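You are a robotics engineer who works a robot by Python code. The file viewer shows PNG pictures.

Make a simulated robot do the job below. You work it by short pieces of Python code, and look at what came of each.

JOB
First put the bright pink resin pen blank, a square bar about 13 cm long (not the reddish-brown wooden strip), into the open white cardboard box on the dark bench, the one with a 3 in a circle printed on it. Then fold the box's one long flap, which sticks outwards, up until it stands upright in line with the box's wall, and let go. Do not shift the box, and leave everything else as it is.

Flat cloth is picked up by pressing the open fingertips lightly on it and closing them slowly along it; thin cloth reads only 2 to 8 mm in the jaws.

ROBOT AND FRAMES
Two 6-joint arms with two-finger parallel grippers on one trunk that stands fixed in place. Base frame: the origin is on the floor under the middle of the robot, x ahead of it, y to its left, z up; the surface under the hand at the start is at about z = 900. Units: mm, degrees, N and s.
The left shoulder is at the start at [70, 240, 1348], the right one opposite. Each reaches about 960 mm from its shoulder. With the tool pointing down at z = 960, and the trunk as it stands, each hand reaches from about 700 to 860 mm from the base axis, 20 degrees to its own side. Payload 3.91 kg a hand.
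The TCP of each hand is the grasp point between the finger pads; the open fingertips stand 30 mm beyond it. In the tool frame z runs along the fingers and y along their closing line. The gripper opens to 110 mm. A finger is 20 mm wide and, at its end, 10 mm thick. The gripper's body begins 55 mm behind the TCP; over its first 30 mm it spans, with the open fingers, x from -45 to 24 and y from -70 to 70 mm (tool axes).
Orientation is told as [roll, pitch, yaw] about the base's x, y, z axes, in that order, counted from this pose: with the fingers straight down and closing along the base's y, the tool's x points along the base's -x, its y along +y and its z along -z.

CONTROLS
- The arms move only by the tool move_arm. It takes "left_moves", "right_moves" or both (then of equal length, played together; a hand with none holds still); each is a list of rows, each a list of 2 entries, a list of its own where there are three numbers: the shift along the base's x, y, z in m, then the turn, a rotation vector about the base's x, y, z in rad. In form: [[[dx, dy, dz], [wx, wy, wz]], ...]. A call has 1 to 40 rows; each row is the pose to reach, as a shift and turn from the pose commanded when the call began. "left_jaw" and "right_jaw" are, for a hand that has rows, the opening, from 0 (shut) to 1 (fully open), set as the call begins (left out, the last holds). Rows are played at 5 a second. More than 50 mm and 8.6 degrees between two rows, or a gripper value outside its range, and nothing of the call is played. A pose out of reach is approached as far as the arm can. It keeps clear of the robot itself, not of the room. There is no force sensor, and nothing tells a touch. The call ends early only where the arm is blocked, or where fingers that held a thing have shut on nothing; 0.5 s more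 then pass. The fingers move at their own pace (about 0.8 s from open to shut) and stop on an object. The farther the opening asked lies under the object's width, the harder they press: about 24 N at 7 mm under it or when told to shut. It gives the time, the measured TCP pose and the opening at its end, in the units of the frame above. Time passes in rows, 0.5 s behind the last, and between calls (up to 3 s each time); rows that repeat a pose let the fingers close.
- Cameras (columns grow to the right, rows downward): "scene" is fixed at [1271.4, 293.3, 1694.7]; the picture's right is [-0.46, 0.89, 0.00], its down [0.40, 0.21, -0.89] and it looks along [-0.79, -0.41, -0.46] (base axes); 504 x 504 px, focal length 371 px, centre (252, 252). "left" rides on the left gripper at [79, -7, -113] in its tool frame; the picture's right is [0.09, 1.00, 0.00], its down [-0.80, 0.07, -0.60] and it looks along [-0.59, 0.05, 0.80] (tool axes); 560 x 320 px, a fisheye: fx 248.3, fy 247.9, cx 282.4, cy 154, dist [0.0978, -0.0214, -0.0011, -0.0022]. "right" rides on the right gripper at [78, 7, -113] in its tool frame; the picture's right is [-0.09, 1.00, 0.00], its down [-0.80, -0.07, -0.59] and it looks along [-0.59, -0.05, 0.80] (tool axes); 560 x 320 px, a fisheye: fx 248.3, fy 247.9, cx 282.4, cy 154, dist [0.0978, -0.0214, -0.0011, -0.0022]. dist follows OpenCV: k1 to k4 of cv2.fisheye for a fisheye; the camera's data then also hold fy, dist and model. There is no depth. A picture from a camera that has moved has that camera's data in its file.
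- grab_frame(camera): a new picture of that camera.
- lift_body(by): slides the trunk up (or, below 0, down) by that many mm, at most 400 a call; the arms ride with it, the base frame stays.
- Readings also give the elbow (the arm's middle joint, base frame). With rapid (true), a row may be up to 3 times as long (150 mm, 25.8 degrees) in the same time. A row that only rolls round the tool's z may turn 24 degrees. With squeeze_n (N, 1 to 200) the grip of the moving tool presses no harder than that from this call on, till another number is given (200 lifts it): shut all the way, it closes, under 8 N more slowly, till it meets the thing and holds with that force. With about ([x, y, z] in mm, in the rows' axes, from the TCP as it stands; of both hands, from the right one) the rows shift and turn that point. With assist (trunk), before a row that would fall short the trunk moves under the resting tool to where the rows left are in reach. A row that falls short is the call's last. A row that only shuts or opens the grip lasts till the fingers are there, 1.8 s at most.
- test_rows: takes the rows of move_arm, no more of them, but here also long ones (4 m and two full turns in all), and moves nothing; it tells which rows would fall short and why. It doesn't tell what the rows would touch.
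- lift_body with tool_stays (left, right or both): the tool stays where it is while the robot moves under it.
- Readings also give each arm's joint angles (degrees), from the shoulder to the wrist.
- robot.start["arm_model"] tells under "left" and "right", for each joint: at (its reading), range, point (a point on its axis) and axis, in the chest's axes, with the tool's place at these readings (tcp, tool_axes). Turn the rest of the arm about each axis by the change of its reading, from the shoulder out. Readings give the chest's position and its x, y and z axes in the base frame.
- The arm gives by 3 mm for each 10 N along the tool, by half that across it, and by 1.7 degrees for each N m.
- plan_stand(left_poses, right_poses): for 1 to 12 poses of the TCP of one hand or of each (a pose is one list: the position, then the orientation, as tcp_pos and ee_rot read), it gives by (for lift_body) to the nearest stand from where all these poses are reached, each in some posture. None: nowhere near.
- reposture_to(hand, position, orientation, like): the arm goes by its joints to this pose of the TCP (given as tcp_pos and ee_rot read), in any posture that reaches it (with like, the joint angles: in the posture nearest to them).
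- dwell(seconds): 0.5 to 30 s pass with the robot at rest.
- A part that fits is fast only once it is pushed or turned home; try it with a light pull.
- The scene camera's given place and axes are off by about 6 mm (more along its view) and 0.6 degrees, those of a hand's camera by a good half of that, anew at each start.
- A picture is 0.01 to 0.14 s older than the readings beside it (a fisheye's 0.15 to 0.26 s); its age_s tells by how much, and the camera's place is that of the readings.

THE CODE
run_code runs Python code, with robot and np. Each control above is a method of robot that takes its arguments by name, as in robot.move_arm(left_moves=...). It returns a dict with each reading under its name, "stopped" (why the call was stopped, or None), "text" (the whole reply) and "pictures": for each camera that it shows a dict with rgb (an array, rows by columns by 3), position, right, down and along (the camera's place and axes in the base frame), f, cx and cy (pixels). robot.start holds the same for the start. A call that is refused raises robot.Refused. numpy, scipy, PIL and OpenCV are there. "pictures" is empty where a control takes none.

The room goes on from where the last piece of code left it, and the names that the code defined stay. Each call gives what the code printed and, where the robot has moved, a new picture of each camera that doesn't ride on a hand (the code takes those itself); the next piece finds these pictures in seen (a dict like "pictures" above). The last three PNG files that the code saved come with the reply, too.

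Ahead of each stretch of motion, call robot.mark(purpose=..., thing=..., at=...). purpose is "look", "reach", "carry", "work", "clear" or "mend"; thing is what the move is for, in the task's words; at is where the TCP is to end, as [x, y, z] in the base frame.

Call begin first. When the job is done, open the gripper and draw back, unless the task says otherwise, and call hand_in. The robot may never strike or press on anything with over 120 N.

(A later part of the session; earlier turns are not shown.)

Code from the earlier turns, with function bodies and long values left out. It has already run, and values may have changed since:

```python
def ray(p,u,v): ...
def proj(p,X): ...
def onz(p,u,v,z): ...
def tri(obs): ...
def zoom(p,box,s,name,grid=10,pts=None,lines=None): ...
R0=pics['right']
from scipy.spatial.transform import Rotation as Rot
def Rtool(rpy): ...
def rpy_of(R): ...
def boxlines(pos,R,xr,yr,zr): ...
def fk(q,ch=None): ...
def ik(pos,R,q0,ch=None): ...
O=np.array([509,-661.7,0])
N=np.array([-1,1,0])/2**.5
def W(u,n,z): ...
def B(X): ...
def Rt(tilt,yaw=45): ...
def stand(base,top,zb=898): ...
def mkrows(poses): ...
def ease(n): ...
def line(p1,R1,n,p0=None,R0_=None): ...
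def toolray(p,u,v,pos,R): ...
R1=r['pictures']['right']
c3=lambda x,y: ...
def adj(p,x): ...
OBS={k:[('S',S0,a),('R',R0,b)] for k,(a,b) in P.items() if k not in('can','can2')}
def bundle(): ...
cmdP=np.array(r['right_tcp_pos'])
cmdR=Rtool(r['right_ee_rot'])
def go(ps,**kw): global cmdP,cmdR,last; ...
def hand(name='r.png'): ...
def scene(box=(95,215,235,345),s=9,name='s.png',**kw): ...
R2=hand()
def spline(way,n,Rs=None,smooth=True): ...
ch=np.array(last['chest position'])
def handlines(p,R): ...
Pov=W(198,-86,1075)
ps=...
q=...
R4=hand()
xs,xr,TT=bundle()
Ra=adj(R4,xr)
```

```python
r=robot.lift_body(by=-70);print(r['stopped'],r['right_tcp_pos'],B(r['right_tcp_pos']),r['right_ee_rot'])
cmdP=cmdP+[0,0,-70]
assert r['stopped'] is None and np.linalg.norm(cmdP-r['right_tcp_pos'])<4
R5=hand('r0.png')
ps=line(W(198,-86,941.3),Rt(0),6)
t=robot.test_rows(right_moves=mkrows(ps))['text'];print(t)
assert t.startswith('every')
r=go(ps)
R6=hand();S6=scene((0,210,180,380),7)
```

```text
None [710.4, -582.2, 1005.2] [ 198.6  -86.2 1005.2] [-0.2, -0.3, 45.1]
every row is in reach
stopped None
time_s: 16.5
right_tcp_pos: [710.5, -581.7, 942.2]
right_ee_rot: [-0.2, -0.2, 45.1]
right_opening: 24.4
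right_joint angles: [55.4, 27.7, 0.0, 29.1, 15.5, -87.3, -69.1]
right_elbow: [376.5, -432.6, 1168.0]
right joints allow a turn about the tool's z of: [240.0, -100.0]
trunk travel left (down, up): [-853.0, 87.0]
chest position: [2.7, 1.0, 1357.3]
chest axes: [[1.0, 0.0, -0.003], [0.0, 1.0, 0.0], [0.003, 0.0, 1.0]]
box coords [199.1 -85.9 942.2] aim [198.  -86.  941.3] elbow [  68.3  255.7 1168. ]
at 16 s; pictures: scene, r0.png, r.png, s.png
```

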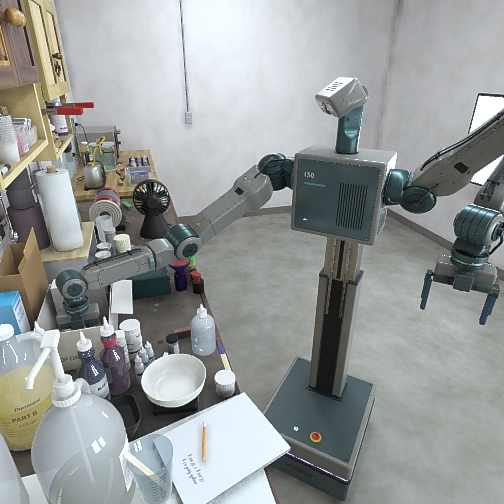

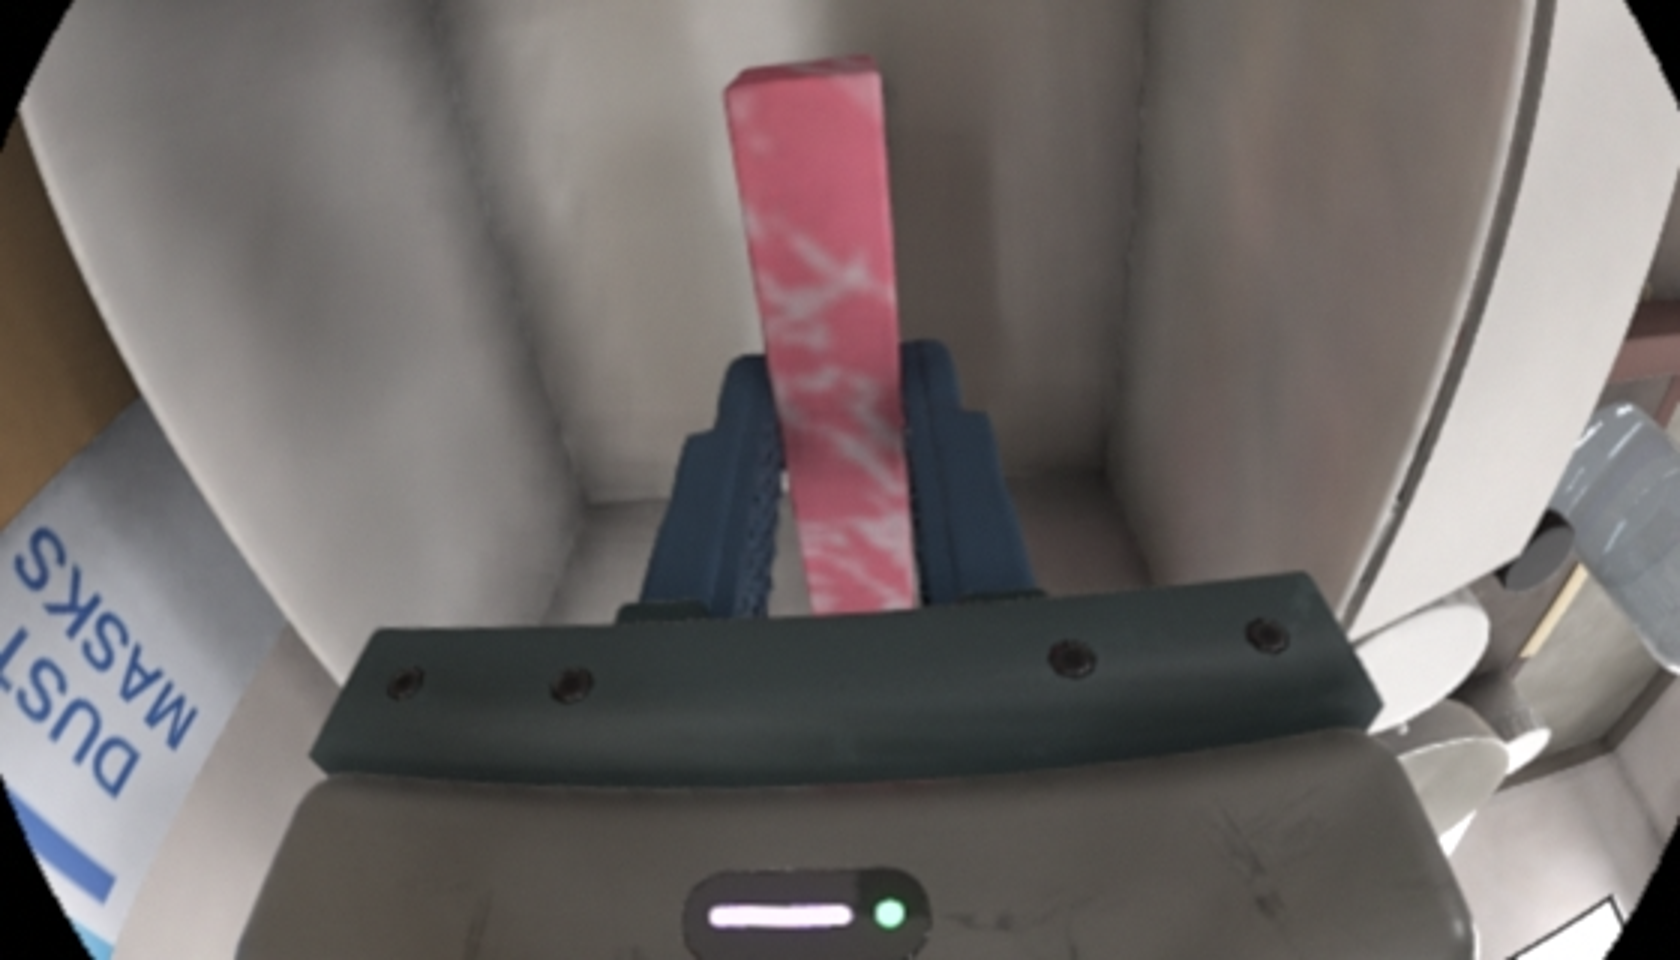

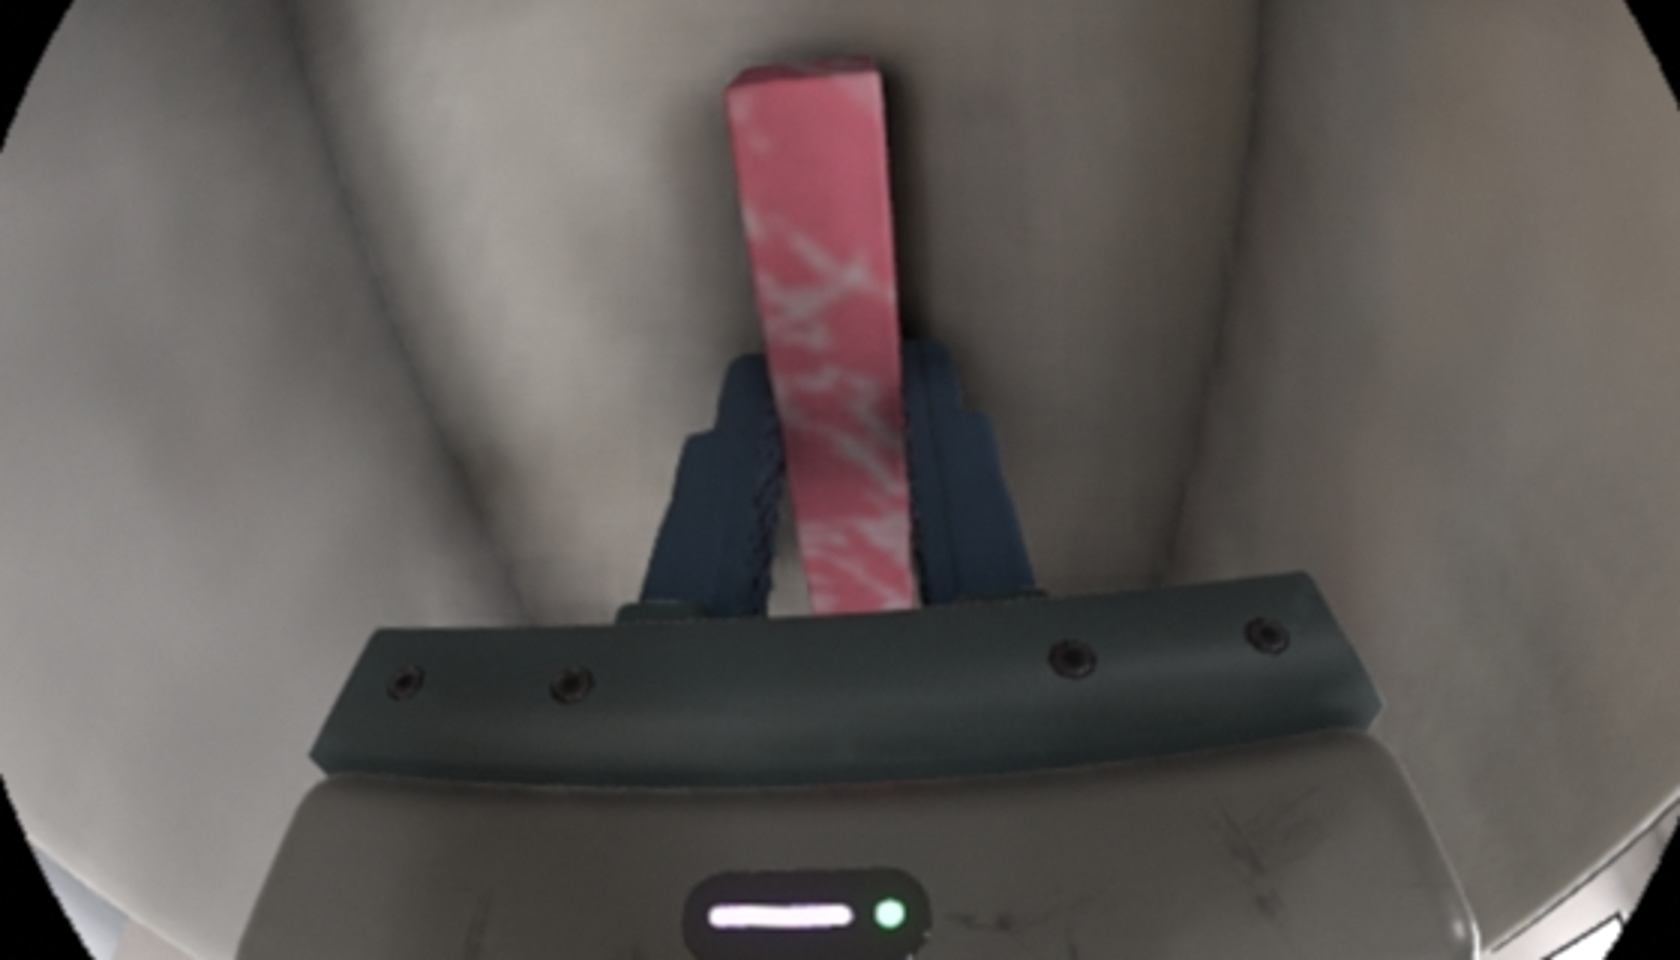

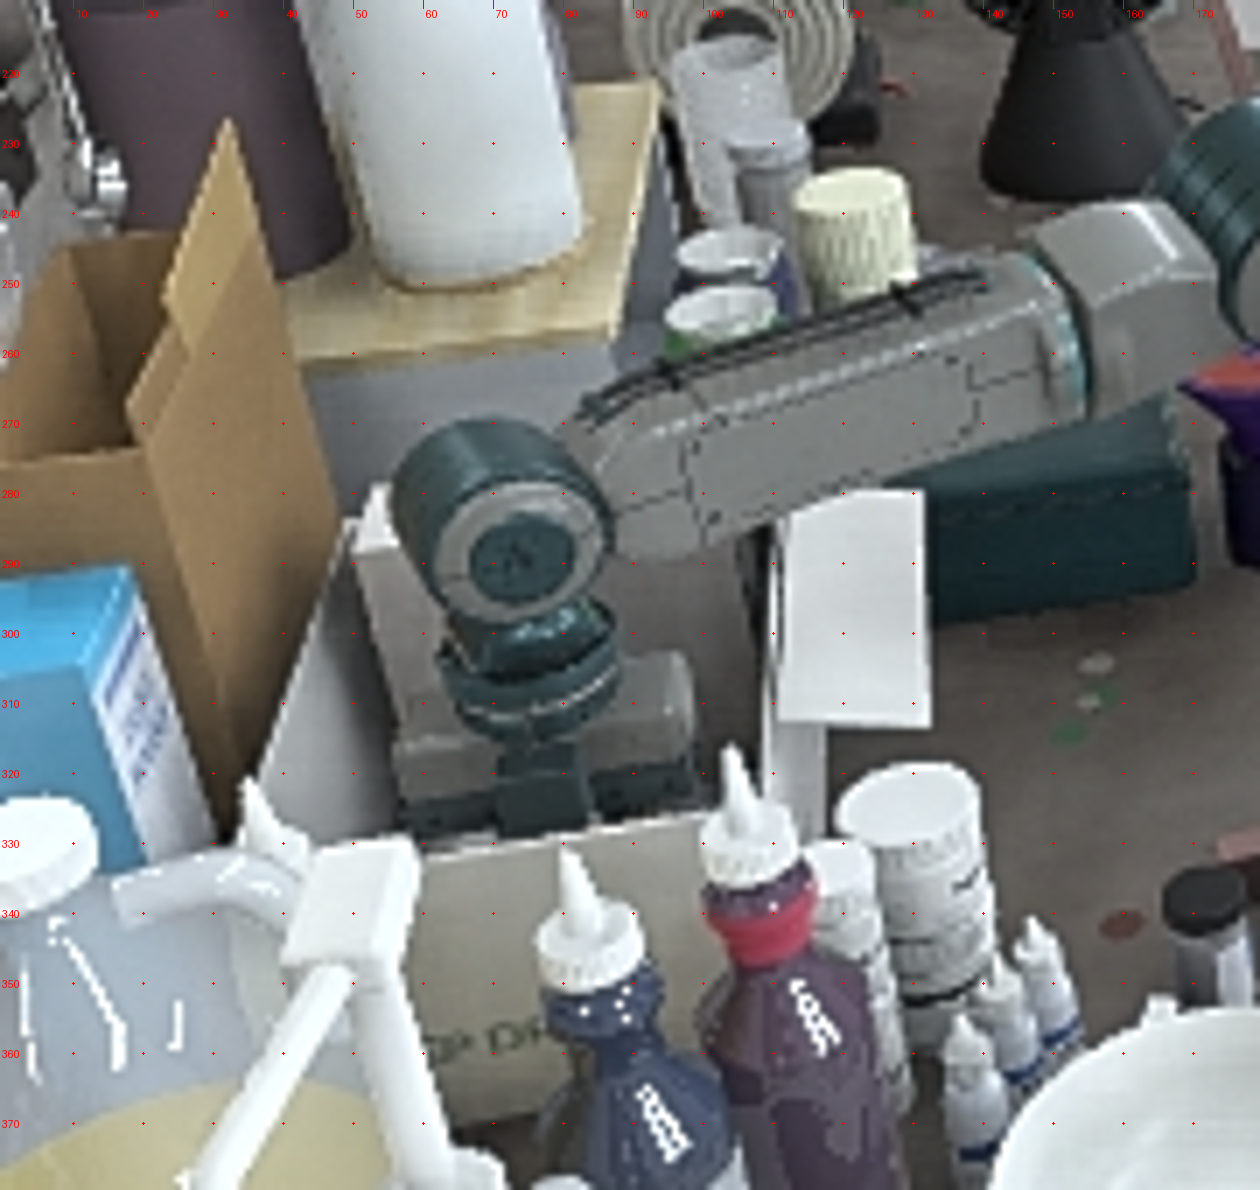

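```python
Ra=adj(R6,xr)
for z in (902,905,908): print(z,B(onz(Ra,*c3(340,190),z)),B(onz(Ra,*c3(1237,250),z)))
G=70.
def tcp_from_E(u,n,z,tilt): return W(u,n,z)-Rt(tilt)@np.array([0,G/2,30])
def E_of(p,R): return B(np.array(p)+R@np.array([0,G/2,30]))
TL=72;UF=140
way=[cmdP,W(198,-86,1030),W(195,-70,1096),W(178,5,1122),tcp_from_E(150,88,1060,62),tcp_from_E(142,91,1022,TL),tcp_from_E(UF,72,1010,TL),tcp_from_E(UF,52,1006,TL)]
Rs=[cmdR,Rt(0),Rt(10),Rt(36),Rt(62),Rt(TL),Rt(TL),Rt(TL)]
ps=spline(way,26,Rs)
ch=np.array(last['chest position']);q=np.array(last['right_joint angles'])
OB={'funneltip':(W(-53,245,1045),6),'funnel':(W(-53,244,1020),38),'blk':(W(-15,306,965),17),'or':(W(-107,301,955),14),'green':(W(-209,300,975),25),'squeeze':(W(315,268,1040),35),'edge':(W(-150,325,900),0)}
def segd(p,a,b):
    t=np.clip((p-a)@(b-a)/((b-a)@(b-a)),0,1);return np.linalg.norm(p-a-t*(b-a))
def check(ps,q):
    pp,RR=cmdP,cmdR
    for p,R in ps:
        q,e=ik(p,R,q,ch);pts=fk(q,ch)[2]
        cl={k:min(segd(c,pts[4],pts[5])-38,segd(c,pts[3],pts[4])-50,np.linalg.norm(c-pts[3])-65,np.linalg.norm(c-pts[5])-60)-rad for k,(c,rad) in OB.items()}
        k=min(cl,key=cl.get)
        print(B(p),'E',E_of(p,R),q.round(0),round(e,1),'step',round(np.linalg.norm(p-pp)),round(np.degrees(Rot.from_matrix(R@RR.T).magnitude()),1),k,round(cl[k]));pp,RR=p,R
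    return q
qe=check(ps,q)
HN,HZ,FL=6.0,1036.0,65.
def foldE(a,over):
    al=90-TL;ar=np.radians(a);rad=np.array([np.cos(ar),np.sin(ar)]);tan=np.array([-np.sin(ar),np.cos(ar)])
    b=np.radians(max(a,al))
    return np.array([HN,HZ])+FL*rad-1.5*tan-over*np.array([np.cos(b),np.sin(b)])
fp=[(tcp_from_E(UF,*foldE(a,np.interp(a,[-15,18],[18,14])),TL),Rt(TL)) for a in np.linspace(-15,90,10)]
print();check(fp,qe)
print(robot.test_rows(right_moves=mkrows(ps+fp))['text'])
```

```text
902 [ 145. -193.  902.] [179.6   5.4 902. ]
905 [ 144.5 -190.7  905. ] [178.4   3.8 905. ]
908 [ 144.  -188.4  908. ] [177.2   2.1 908. ]
[198. -86. 949.] E [198. -51. 919.] [ 57.  28.   0.  26.  15. -87. -70.] 0.0 step 8 0.0 funnel 103
[198.  -86.  958.8] E [198.  -51.  928.8] [ 57.  28.   0.  28.  15. -89. -69.] 0.0 step 10 0.0 funnel 100
[198.  -86.  970.4] E [198.  -51.  940.4] [ 57.  28.   0.  31.  15. -91. -69.] 0.0 step 12 0.0 funnel 98
[198.  -86.  983.8] E [198.  -51.  953.8] [ 57.  28.   0.  33.  15. -93. -69.] 0.0 step 13 0.0 funnel 97
[198.  -86.  998.6] E [198.  -51.  968.6] [ 57.  29.   0.  35.  15. -95. -68.] 0.0 step 15 0.0 funnel 96
[ 198.   -86.  1014.7] E [198.  -51.  984.7] [ 57.  29.   0.  37.  16. -97. -68.] 0.0 step 16 0.0 funnel 97
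[ 198.   -86.  1031.9] E [ 198.   -51.  1001.9] [ 57.  29.   0.  39.  16. -99. -68.] 0.0 step 17 0.0 funnel 99
[ 197.7  -84.1 1052. ] E [ 197.7  -49.8 1021.2] [  56.   30.    0.   44.   16. -102.  -67.] 0.0 step 20 1.3 funnel 93
[ 196.8  -79.5 1073.3] E [ 196.8  -46.9 1040.8] [  54.   30.    0.   51.   16. -104.  -65.] 0.0 step 22 3.0 funnel 80
[ 195.6  -73.  1091.1] E [ 195.6  -42.7 1056.4] [  52.   31.    0.   59.   16. -106.  -63.] 0.0 step 19 4.0 funnel 64
[ 193.7  -63.5 1102. ] E [ 193.7  -36.1 1064.9] [  48.   32.    0.   66.   16. -106.  -61.] 0.0 step 15 4.6 funnel 44
[ 189.9  -45.8 1111.2] E [ 189.9  -22.8 1071.2] [  43.   33.    0.   77.   16. -105.  -58.] 0.0 step 20 6.6 funnel 18
[ 184.9  -23.2 1118.3] E [ 184.9   -5.7 1075.6] [  37.   34.    0.   87.   14. -103.  -55.] 0.0 step 24 7.6 funnel -5
[ 179.4   -0.6 1121.8] E [ 179.4   11.5 1077.3] [  31.   35.    0.   96.   11. -101.  -51.] 0.0 step 24 7.2 funnel -13
[ 174.1   20.3 1121.6] E [ 174.1   27.6 1076. ] [ 26.  35.   0. 103.   8. -99. -48.] 0.0 step 22 6.1 funnel -8
[ 168.2   43.3 1119.6] E [ 168.2   46.1 1073.6] [ 21.  35.   0. 110.   4. -96. -46.] 0.0 step 24 5.6 funnel 5
[ 162.2   65.5 1116.2] E [ 162.2   64.  1070.2] [ 16.  35.   0. 115.  -1. -94. -44.] 0.0 step 23 5.3 funnel 12
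[ 156.4   83.8 1111.8] E [ 156.4   78.4 1066. ] [ 11.  34.   0. 119.  -7. -91. -42.] 0.0 step 20 4.9 funnel 21
[ 151.3   95.9 1106.6] E [ 151.3   86.9 1061.4] [  7.  33.   0. 121. -12. -87. -40.] 0.0 step 14 4.6 funnel 30
[ 146.8  102.4 1096.5] E [ 146.8   89.6 1052.2] [  3.  32.   0. 122. -18. -81. -38.] 0.0 step 13 4.8 funnel 43
[ 143.2  107.1 1078. ] E [ 143.2   90.7 1034.9] [ -1.  30.   0. 121. -25. -75. -35.] 0.0 step 19 4.7 blk 50
[ 142.   108.7 1064. ] E [ 142.    90.9 1021.4] [ -2.  28.   0. 119. -29. -71. -33.] 0.0 step 14 1.8 blk 54
[ 140.8   98.7 1056. ] E [ 140.8   81.  1013.4] [ -2.  29.   0. 117. -29. -70. -32.] 0.0 step 13 0.0 blk 48
[ 139.9   86.8 1051.7] E [ 139.9   69.1 1009.1] [ -1.  30.   0. 115. -28. -69. -31.] 0.0 step 13 0.0 blk 42
[ 139.8   77.5 1049.4] E [ 139.8   59.8 1006.9] [ -1.  30.   0. 114. -28. -68. -31.] 0.0 step 10 0.0 blk 38
[ 140.    69.7 1048.6] E [ 140.   52. 1006.] [  0.  30.   0. 112. -27. -67. -31.] 0.0 step 8 0.0 blk 35

[ 140.    69.  1054.7] E [ 140.    51.3 1012.2] [  0.  31.   0. 113. -27. -68. -31.] 0.0 step 201 72.0 blk 35
[ 140.    72.7 1068.2] E [ 140.    55.  1025.6] [  1.  32.   0. 115. -26. -70. -32.] 0.0 step 14 0.0 blk 38
[ 140.    73.8 1081.8] E [ 140.    56.1 1039.2] [  2.  33.   0. 116. -24. -72. -33.] 0.0 step 14 0.0 funnel 37
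[ 140.    72.2 1094.6] E [ 140.    54.4 1052. ] [  3.  34.   0. 117. -23. -73. -34.] 0.0 step 13 0.0 funnel 33
[ 140.    67.9 1104.1] E [ 140.    50.2 1061.5] [  4.  34.   0. 117. -22. -74. -34.] 0.0 step 10 0.0 funnel 28
[ 140.    61.8 1112.5] E [ 140.    44.1 1069.9] [  5.  35.   0. 117. -21. -75. -35.] 0.0 step 10 0.0 funnel 23
[ 140.    54.2 1119.5] E [ 140.    36.5 1076.9] [  6.  36.   0. 116. -19. -75. -35.] 0.0 step 10 0.0 funnel 18
[ 140.    45.3 1124.8] E [ 140.    27.6 1082.2] [  7.  37.   0. 115. -18. -75. -35.] 0.0 step 10 0.0 funnel 13
[ 140.    35.5 1128.2] E [ 140.    17.8 1085.6] [  8.  38.   0. 114. -17. -74. -36.] 0.0 step 10 0.0 funnel 9
[ 140.    25.2 1129.6] E [ 140.     7.5 1087. ] [  9.  38.   0. 112. -17. -73. -36.] 0.0 step 10 0.0 funnel 5
every row is in reach
at 16 s; pictures: scene
```

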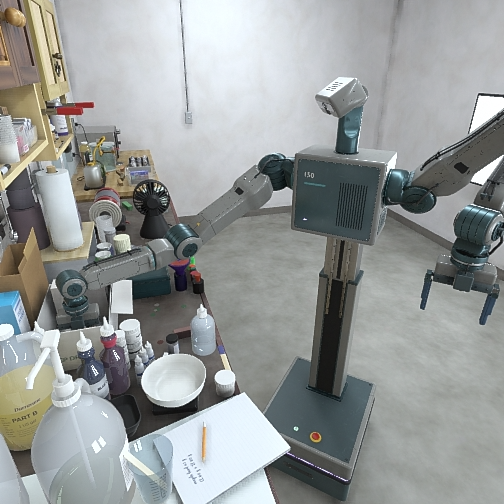

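```python
robot.mark(purpose='clear',thing='bright pink resin pen blank',at=(cmdP+[0,0,82]).round(1).tolist())
r=go([(cmdP,cmdR)],right_jaw=G/110)
assert r['right_opening']>60
r=robot.lift_body(by=82);last=r;print(r['stopped'],B(r['right_tcp_pos']),r['right_ee_rot'],r['chest position'],r['right_opening'])
cmdP=cmdP+[0,0,82]
R7=hand()
way=[cmdP,W(198,-85,1055),W(195,-68,1100),W(178,8,1122),tcp_from_E(150,88,1060,62),tcp_from_E(142,91,1022,TL),tcp_from_E(UF,72,1010,TL),tcp_from_E(UF,52,1006,TL)]
Rs=[cmdR,Rt(0),Rt(9),Rt(34),Rt(62),Rt(TL),Rt(TL),Rt(TL)]
ps=spline(way,21,Rs)
ch=np.array(last['chest position']);q=np.array(last['right_joint angles'])
qe=check(ps,q);print();check(fp,qe)
print(robot.test_rows(right_moves=mkrows(ps+fp))['text'])
```

```text
stopped None
time_s: 17.6
right_tcp_pos: [710.9, -581.7, 940.5]
right_ee_rot: [0.0, -0.1, 45.3]
right_opening: 69.6
right_joint angles: [55.5, 27.7, 0.0, 28.7, 15.5, -87.2, -69.3]
right_elbow: [380.5, -431.4, 1170.9]
right joints allow a turn about the tool's z of: [240.0, -100.0]
trunk travel left (down, up): [-853.0, 87.0]
chest position: [2.7, 0.8, 1357.3]
chest axes: [[1.0, 0.0, -0.003], [0.0, 1.0, 0.0002], [0.003, -0.0002, 1.0]]
box coords [199.3 -86.2 940.5] aim [198.  -86.  941.3] elbow [  72.   253.7 1170.9]
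None [ 198.5  -84.9 1022.3] [0.0, -0.1, 45.3] [5.4, -0.2, 1439.1] 69.6
[ 198.   -85.9 1031.3] E [ 198.   -50.9 1001.3] [ 56.  28.   0.  29.  15. -88. -69.] 0.0 step 8 0.0 funnel 164
[ 198.   -85.6 1041.8] E [ 198.   -50.6 1011.8] [ 56.  28.   0.  31.  15. -90. -69.] 0.0 step 10 0.0 funnel 161
[ 198.   -85.  1054.2] E [ 198.   -50.  1024.2] [ 55.  28.   0.  34.  16. -92. -68.] 0.0 step 12 0.0 funnel 158
[ 197.7  -82.6 1069.6] E [ 197.7  -48.2 1038.9] [ 53.  29.   0.  39.  16. -95. -67.] 0.0 step 16 1.2 funnel 148
[ 196.6  -76.6 1086.9] E [ 196.6  -44.1 1054.2] [ 50.  30.   0.  49.  17. -97. -65.] 0.0 step 18 3.4 funnel 126
[ 195.  -68. 1100.] E [ 195.   -38.2 1064.9] [ 45.  30.   0.  58.  17. -98. -62.] 0.0 step 16 4.4 funnel 104
[ 192.5  -55.2 1108. ] E [ 192.5  -28.4 1070.4] [ 41.  31.   0.  67.  17. -98. -59.] 0.0 step 15 5.0 funnel 81
[ 188.4  -36.1 1115. ] E [ 188.4  -13.7 1074.7] [ 35.  32.   0.  77.  16. -97. -56.] 0.0 step 21 6.3 funnel 59
[ 183.4  -13.9 1120. ] E [ 183.4    3.5 1077.4] [ 29.  32.   0.  87.  13. -95. -52.] 0.0 step 23 6.9 funnel 46
[ 178.1    7.7 1122. ] E [ 178.1   20.  1077.6] [ 23.  33.   0.  95.  10. -93. -49.] 0.0 step 22 6.7 funnel 45
[ 172.3   29.6 1121.1] E [ 172.3   36.9 1075.6] [ 18.  33.   0. 101.   5. -90. -46.] 0.0 step 23 6.4 funnel 53
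[ 165.9   53.3 1118.5] E [ 165.9   55.5 1072.4] [ 12.  32.   0. 107.  -2. -86. -43.] 0.0 step 25 6.4 funnel 56
[ 159.5   75.  1114.4] E [ 159.5   72.3 1068.4] [  7.  30.   0. 112.  -9. -82. -40.] 0.0 step 23 6.1 funnel 62
[ 153.6   91.3 1109.1] E [ 153.6   84.  1063.6] [  2.  29.   0. 114. -16. -78. -38.] 0.0 step 18 5.6 funnel 72
[ 148.5  100.1 1102. ] E [ 148.5   88.8 1057.3] [ -1.  27.   0. 115. -23. -73. -35.] 0.0 step 12 5.1 funnel 83
[ 144.2  105.9 1083.9] E [ 144.2   90.4 1040.4] [ -4.  25.   0. 113. -31. -66. -31.] 0.0 step 20 5.4 funnel 94
[ 142.   108.7 1066.5] E [ 142.    91.  1023.9] [ -6.  23.   0. 111. -37. -61. -27.] 0.0 step 18 2.9 funnel 94
[ 141.1  101.  1057.1] E [ 141.1   83.3 1014.5] [ -6.  23.   0. 109. -37. -59. -26.] 0.0 step 12 0.1 funnel 87
[ 139.9   87.8 1052. ] E [ 139.9   70.1 1009.4] [ -5.  24.   0. 106. -37. -58. -25.] 0.0 step 14 0.0 funnel 77
[ 139.8   77.8 1049.5] E [ 139.8   60.1 1006.9] [ -4.  25.   0. 105. -36. -57. -24.] 0.0 step 10 0.0 funnel 71
[ 140.    69.7 1048.6] E [ 140.   52. 1006.] [ -3.  25.   0. 103. -36. -57. -24.] 0.0 step 8 0.0 funnel 66

[ 140.    69.  1054.7] E [ 140.    51.3 1012.2] [ -3.  25.   0. 104. -35. -58. -25.] 0.0 step 168 72.0 funnel 66
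[ 140.    72.7 1068.2] E [ 140.    55.  1025.6] [ -3.  26.   0. 106. -34. -60. -26.] 0.0 step 14 0.0 funnel 70
[ 140.    73.8 1081.8] E [ 140.    56.1 1039.2] [ -3.  27.   0. 108. -33. -61. -27.] 0.0 step 14 0.0 funnel 73
[ 140.    72.2 1094.6] E [ 140.    54.4 1052. ] [ -2.  28.   0. 109. -31. -63. -28.] 0.0 step 13 0.0 funnel 74
[ 140.    67.9 1104.1] E [ 140.    50.2 1061.5] [ -1.  29.   0. 110. -30. -64. -29.] 0.0 step 10 0.0 funnel 71
[ 140.    61.8 1112.5] E [ 140.    44.1 1069.9] [ -0.  30.   0. 110. -29. -64. -29.] 0.0 step 10 0.0 funnel 67
[ 140.    54.2 1119.5] E [ 140.    36.5 1076.9] [  1.  31.   0. 109. -27. -65. -30.] 0.0 step 10 0.0 funnel 63
[ 140.    45.3 1124.8] E [ 140.    27.6 1082.2] [  2.  31.   0. 109. -26. -65. -30.] 0.0 step 10 0.0 funnel 58
[ 140.    35.5 1128.2] E [ 140.    17.8 1085.6] [  3.  32.   0. 107. -25. -64. -30.] 0.0 step 10 0.0 funnel 54
[ 140.    25.2 1129.6] E [ 140.     7.5 1087. ] [  4.  33.   0. 106. -25. -64. -31.] 0.0 step 10 0.0 funnel 50
every row is in reach
at 19 s; pictures: scene, r.png
```

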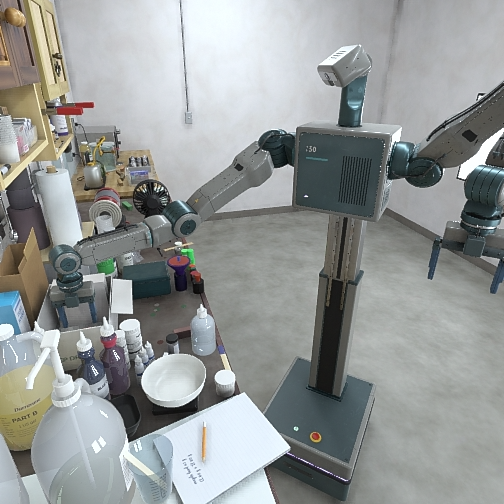

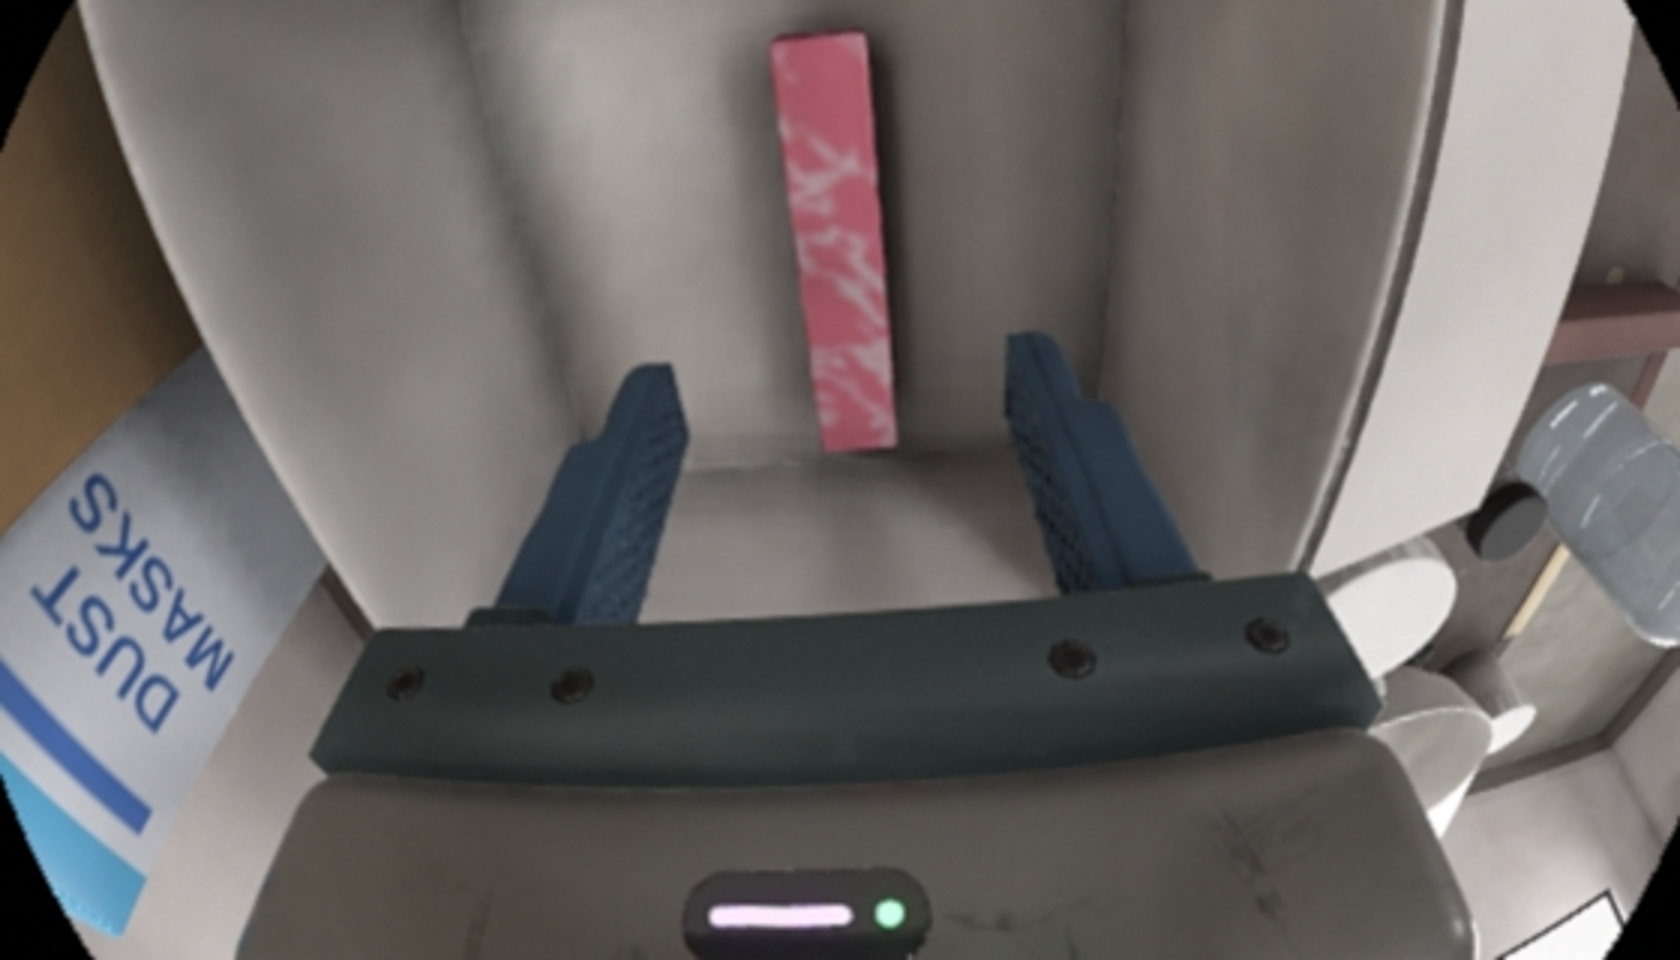

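```python
robot.mark(purpose='reach',thing="the box's long flap",at=ps[-1][0].round(1).tolist())
r=go(ps)
print('E',E_of(r['right_tcp_pos'],Rtool(r['right_ee_rot'])))
R8=hand();S8=scene((85,235,235,365),9)
```

```text
stopped None
time_s: 23.9
right_tcp_pos: [558.4, -511.3, 1049.3]
right_ee_rot: [-72.0, 0.0, 45.0]
right_opening: 69.6
right_joint angles: [-2.8, 24.8, 0.0, 103.7, -36.1, -57.2, -24.7]
right_elbow: [71.0, -410.7, 1065.5]
right joints allow a turn about the tool's z of: [190.0, -140.0]
trunk travel left (down, up): [-935.0, 5.0]
chest position: [3.8, 0.1, 1439.3]
chest axes: [[1.0, 0.0, -0.0022], [0.0, 1.0, -0.0001], [0.0022, 0.0001, 1.0]]
box coords [ 141.3   71.4 1049.3] aim [ 140.    69.7 1048.6] elbow [-132.2  487.2 1065.5]
E [ 141.3   53.7 1006.7]
at 24 s; pictures: scene, r.png, s.png
```

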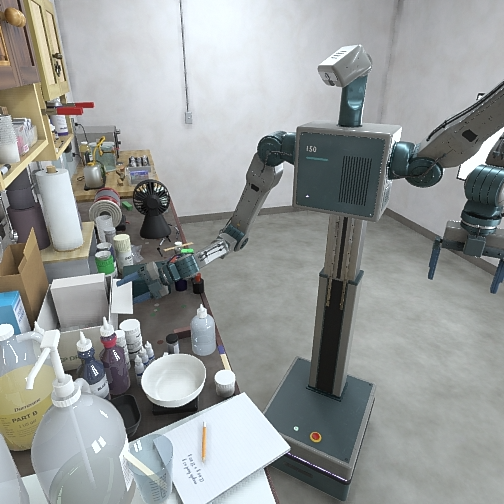

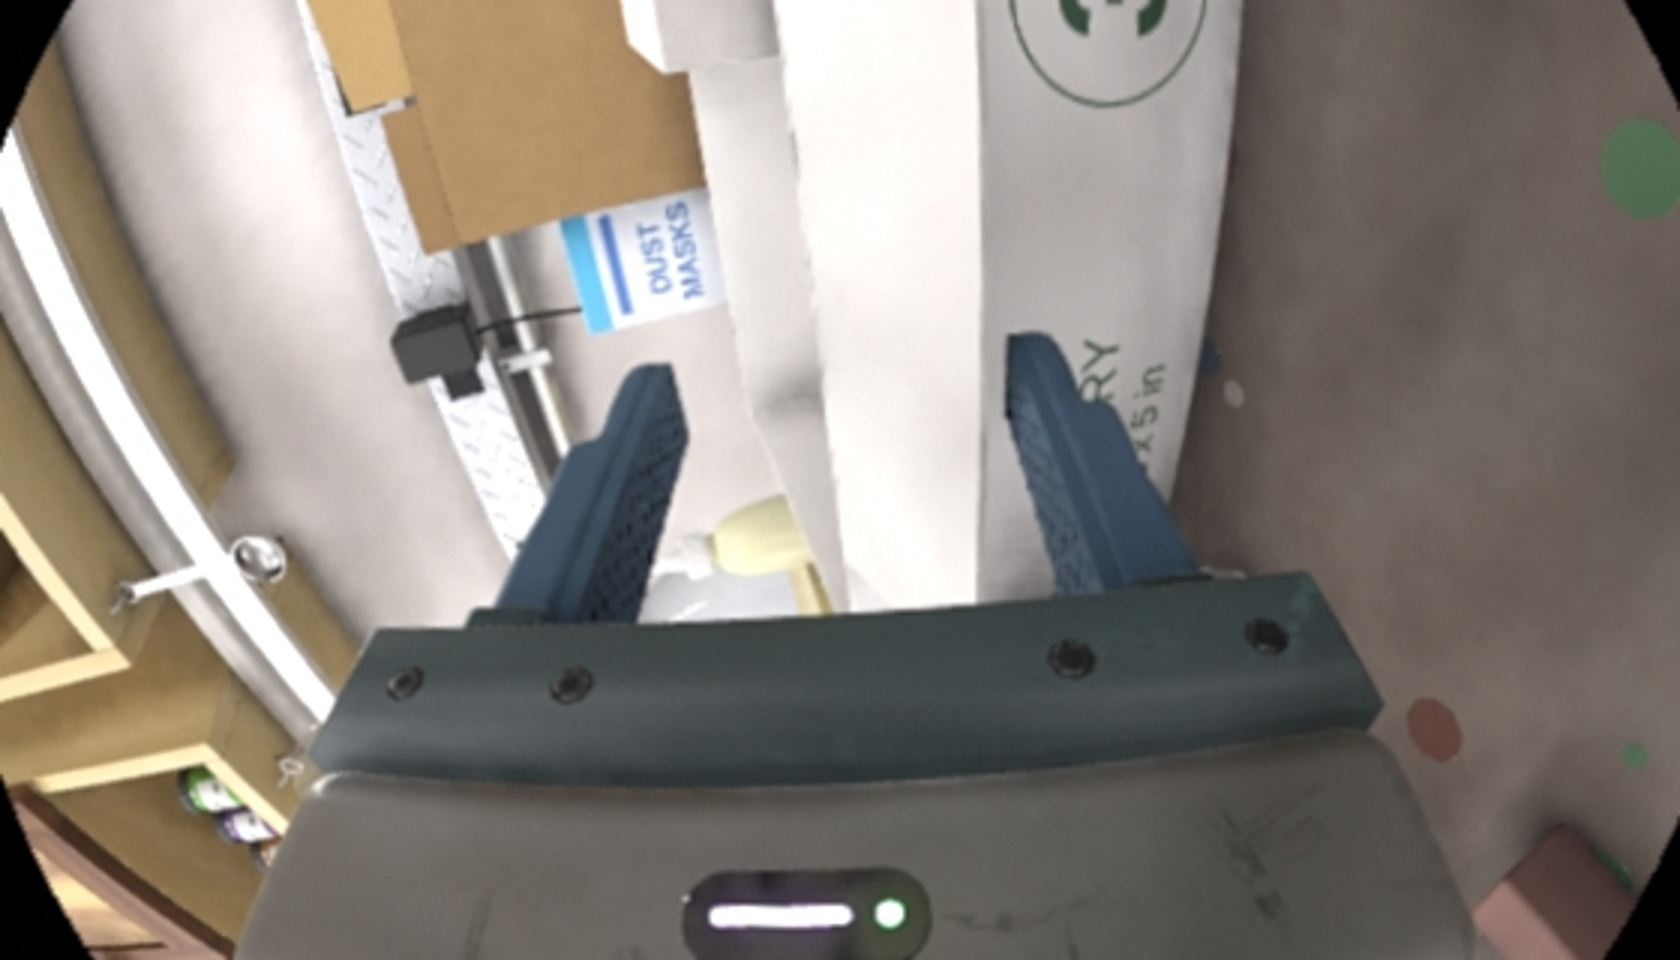

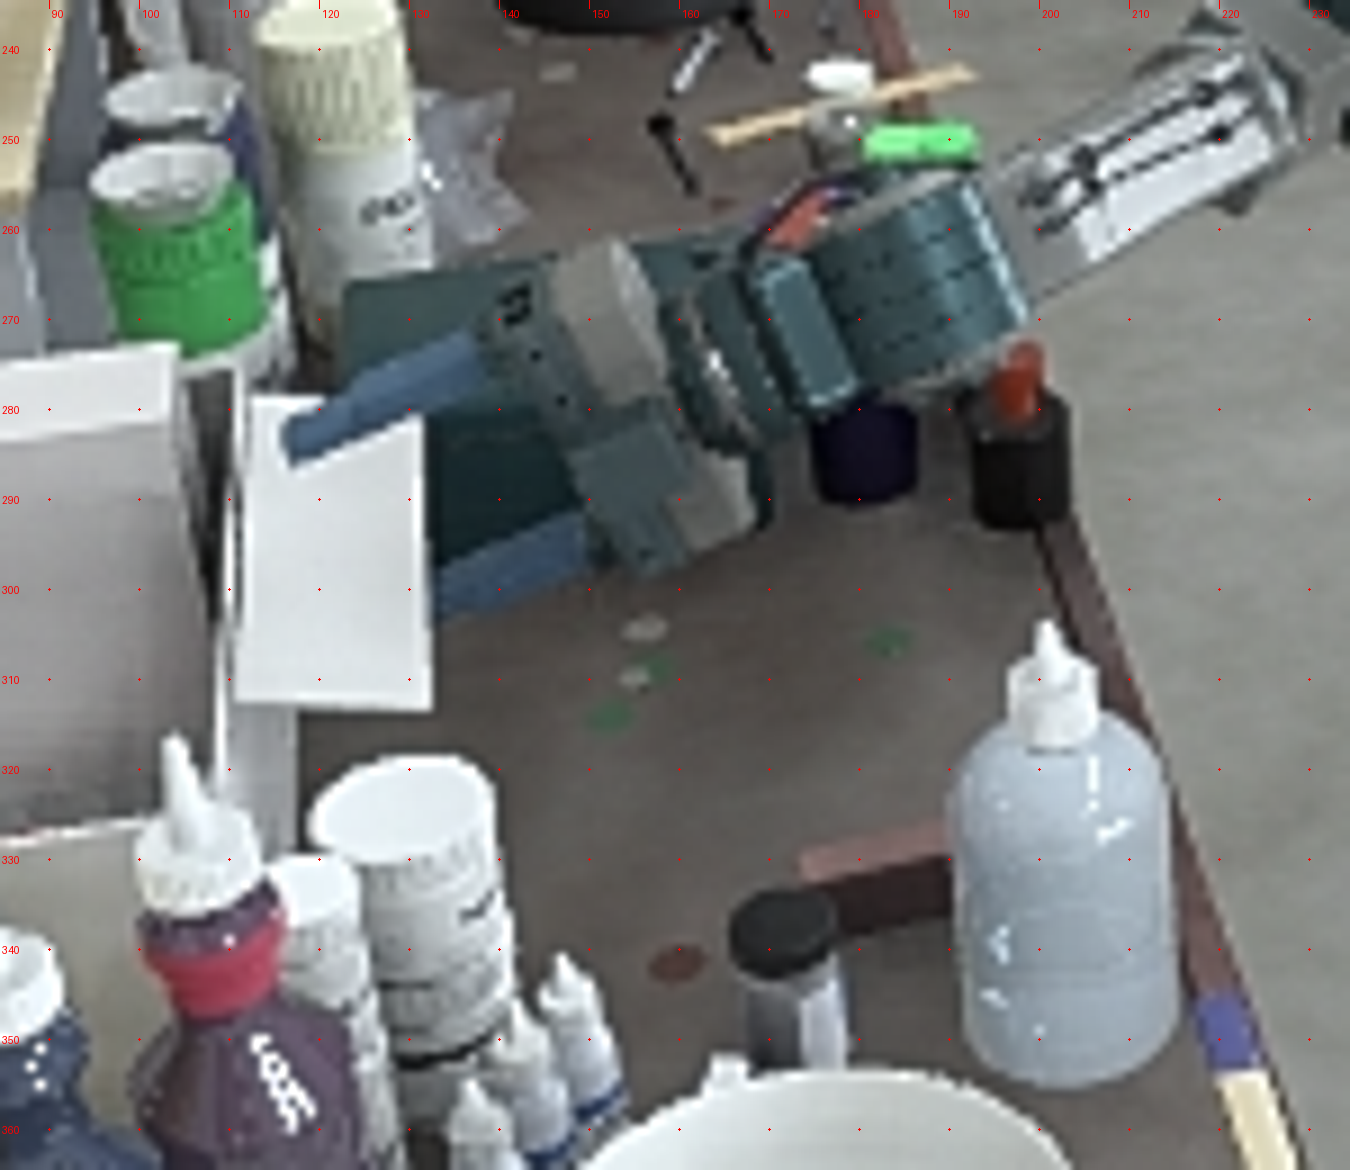

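```python
OBS['redspot'].append(('R',R8,c3(1434,729)));OBS['greenspot'].append(('R',R8,c3(1643,168)));OBS['in_nl'].append(('R',R8,c3(664,73)))
OBS.pop('floor_nl')
xs,xr,TT=bundle()
for k in TT: print(k,B(TT[k]))
def ray2(p,c):
    o,d=ray(adj(p,xr),*c3(*c));o=np.array([(o-O)@N,o[2]]);d=np.array([d@N,d[2]]);return o,d/np.linalg.norm(d)
def tri2(obs):
    A=np.zeros((2,2));b=np.zeros(2);L=[]
    for p,c in obs:
        o,d=ray2(p,c);M=np.eye(2)-np.outer(d,d);A+=M;b+=M@o;L.append((o,M))
    X=np.linalg.solve(A,b);return X.round(1),[round(float(np.linalg.norm(M@(X-o))),1) for o,M in L]
print('flap root',tri2([(R4,(1280,20)),(R4,(1230,330)),(R7,(1463,20)),(R7,(1400,300)),(R5,(1553,20)),(R8,(793,140)),(R8,(820,380))]))
print('flap tip',tri2([(R4,(1459,20)),(R4,(1400,300)),(R7,(1617,100)),(R7,(1560,300)),(R8,(979,140)),(R8,(981,380))]))
print('wall base',tri2([(R8,(1236,100)),(R8,(1207,330)),(R2,(290,370)),(R2,(200,200)),(R1,(510,220))]))
pos=np.array(last['right_tcp_pos']);Rr=Rtool(last['right_ee_rot'])
for c,y in [((1007,336),34.8),((1006,415),34.8),((670,365),-34.8),((689,438),-34.8)]:
    o,d=toolray(adj(R8,xr),*c3(*c),pos,Rr);print((o+d*(y-o[1])/d[1]).round(1),(o+d*(30-o[2])/d[2]).round(1))
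L=[(W(25,9,1036.5),W(231,9,1036.5)),(W(25,69.3,1020.7),W(231,69.3,1020.7)),(W(0,6,902),W(292,6,902))]+boxlines(pos,Rr,(-10,10),(34.8,44.8),(0,30))+boxlines(pos,Rr,(-10,10),(-34.8,-44.8),(0,30))
zoom(adj(R8,xr),(170,0,430,210),6,'a.png',lines=L,grid=0)
zoom(adj(S8,xs),(95,255,165,325),18,'b.png',lines=L,grid=0)
```

```text
scene [-0.06  1.5  -2.52  0.43  0.07 -0.37] hand [-1.02 -1.06  2.36 -0.08  0.46  0.44] bench 902.7 rms 14.75
bl_fl [ 33.1 114.4 928.6]
bl_fr [ 36.2 138.  927. ]
bl_nl [160.7  98.1 928.8]
bl_nr [164.8 122.4 926.7]
fl_fh [  26.6    9.1 1037.1]
fl_ft [  26.4   69.1 1021.5]
fl_nt [ 232.1   67.6 1020.7]
fl_nh [ 232.1    7.1 1036.4]
rim_fr [   1.7    3.6 1035. ]
rim_fl [   1.4 -193.1 1036.6]
rim_nr [ 292.7    3.5 1036.3]
in_fr [  22.4  -14.3 1062.3]
in_nr [  79.6  -14.1 1062.3]
in_fl [  21.  -173.7 1062.1]
in_nl [  82.1 -172.3 1060.4]
redspot [242.7 138.3 902.7]
greyspot [ 27.2 142.5 902.7]
greenspot [ 63.8 236.3 902.8]
bluespot [ 38.5  34.5 902.7]
base_fr [  4.1   6.8 902.6]
flap root (array([   5.7, 1037.4]), [0.0, 0.9, 0.7, 0.1, 0.2, 0.4, 0.2])
flap tip (array([  66.7, 1020.5]), [0.2, 0.0, 0.3, 0.0, 0.1, 0.2])
wall base (array([ -8.3, 887.6]), [0.6, 1.7, 1.4, 0.5, 0.4])
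[ 3.4 34.8 32.1] [ 4.5 34.4 30. ]
[-15.9  34.8  30.4] [-15.6  34.7  30. ]
[ 10.1 -34.8  19. ] [  4.4 -38.2  30. ]
[ -8.1 -34.8  19.6] [-15. -38.  30.]
at 24 s; pictures: a.png, b.png
```

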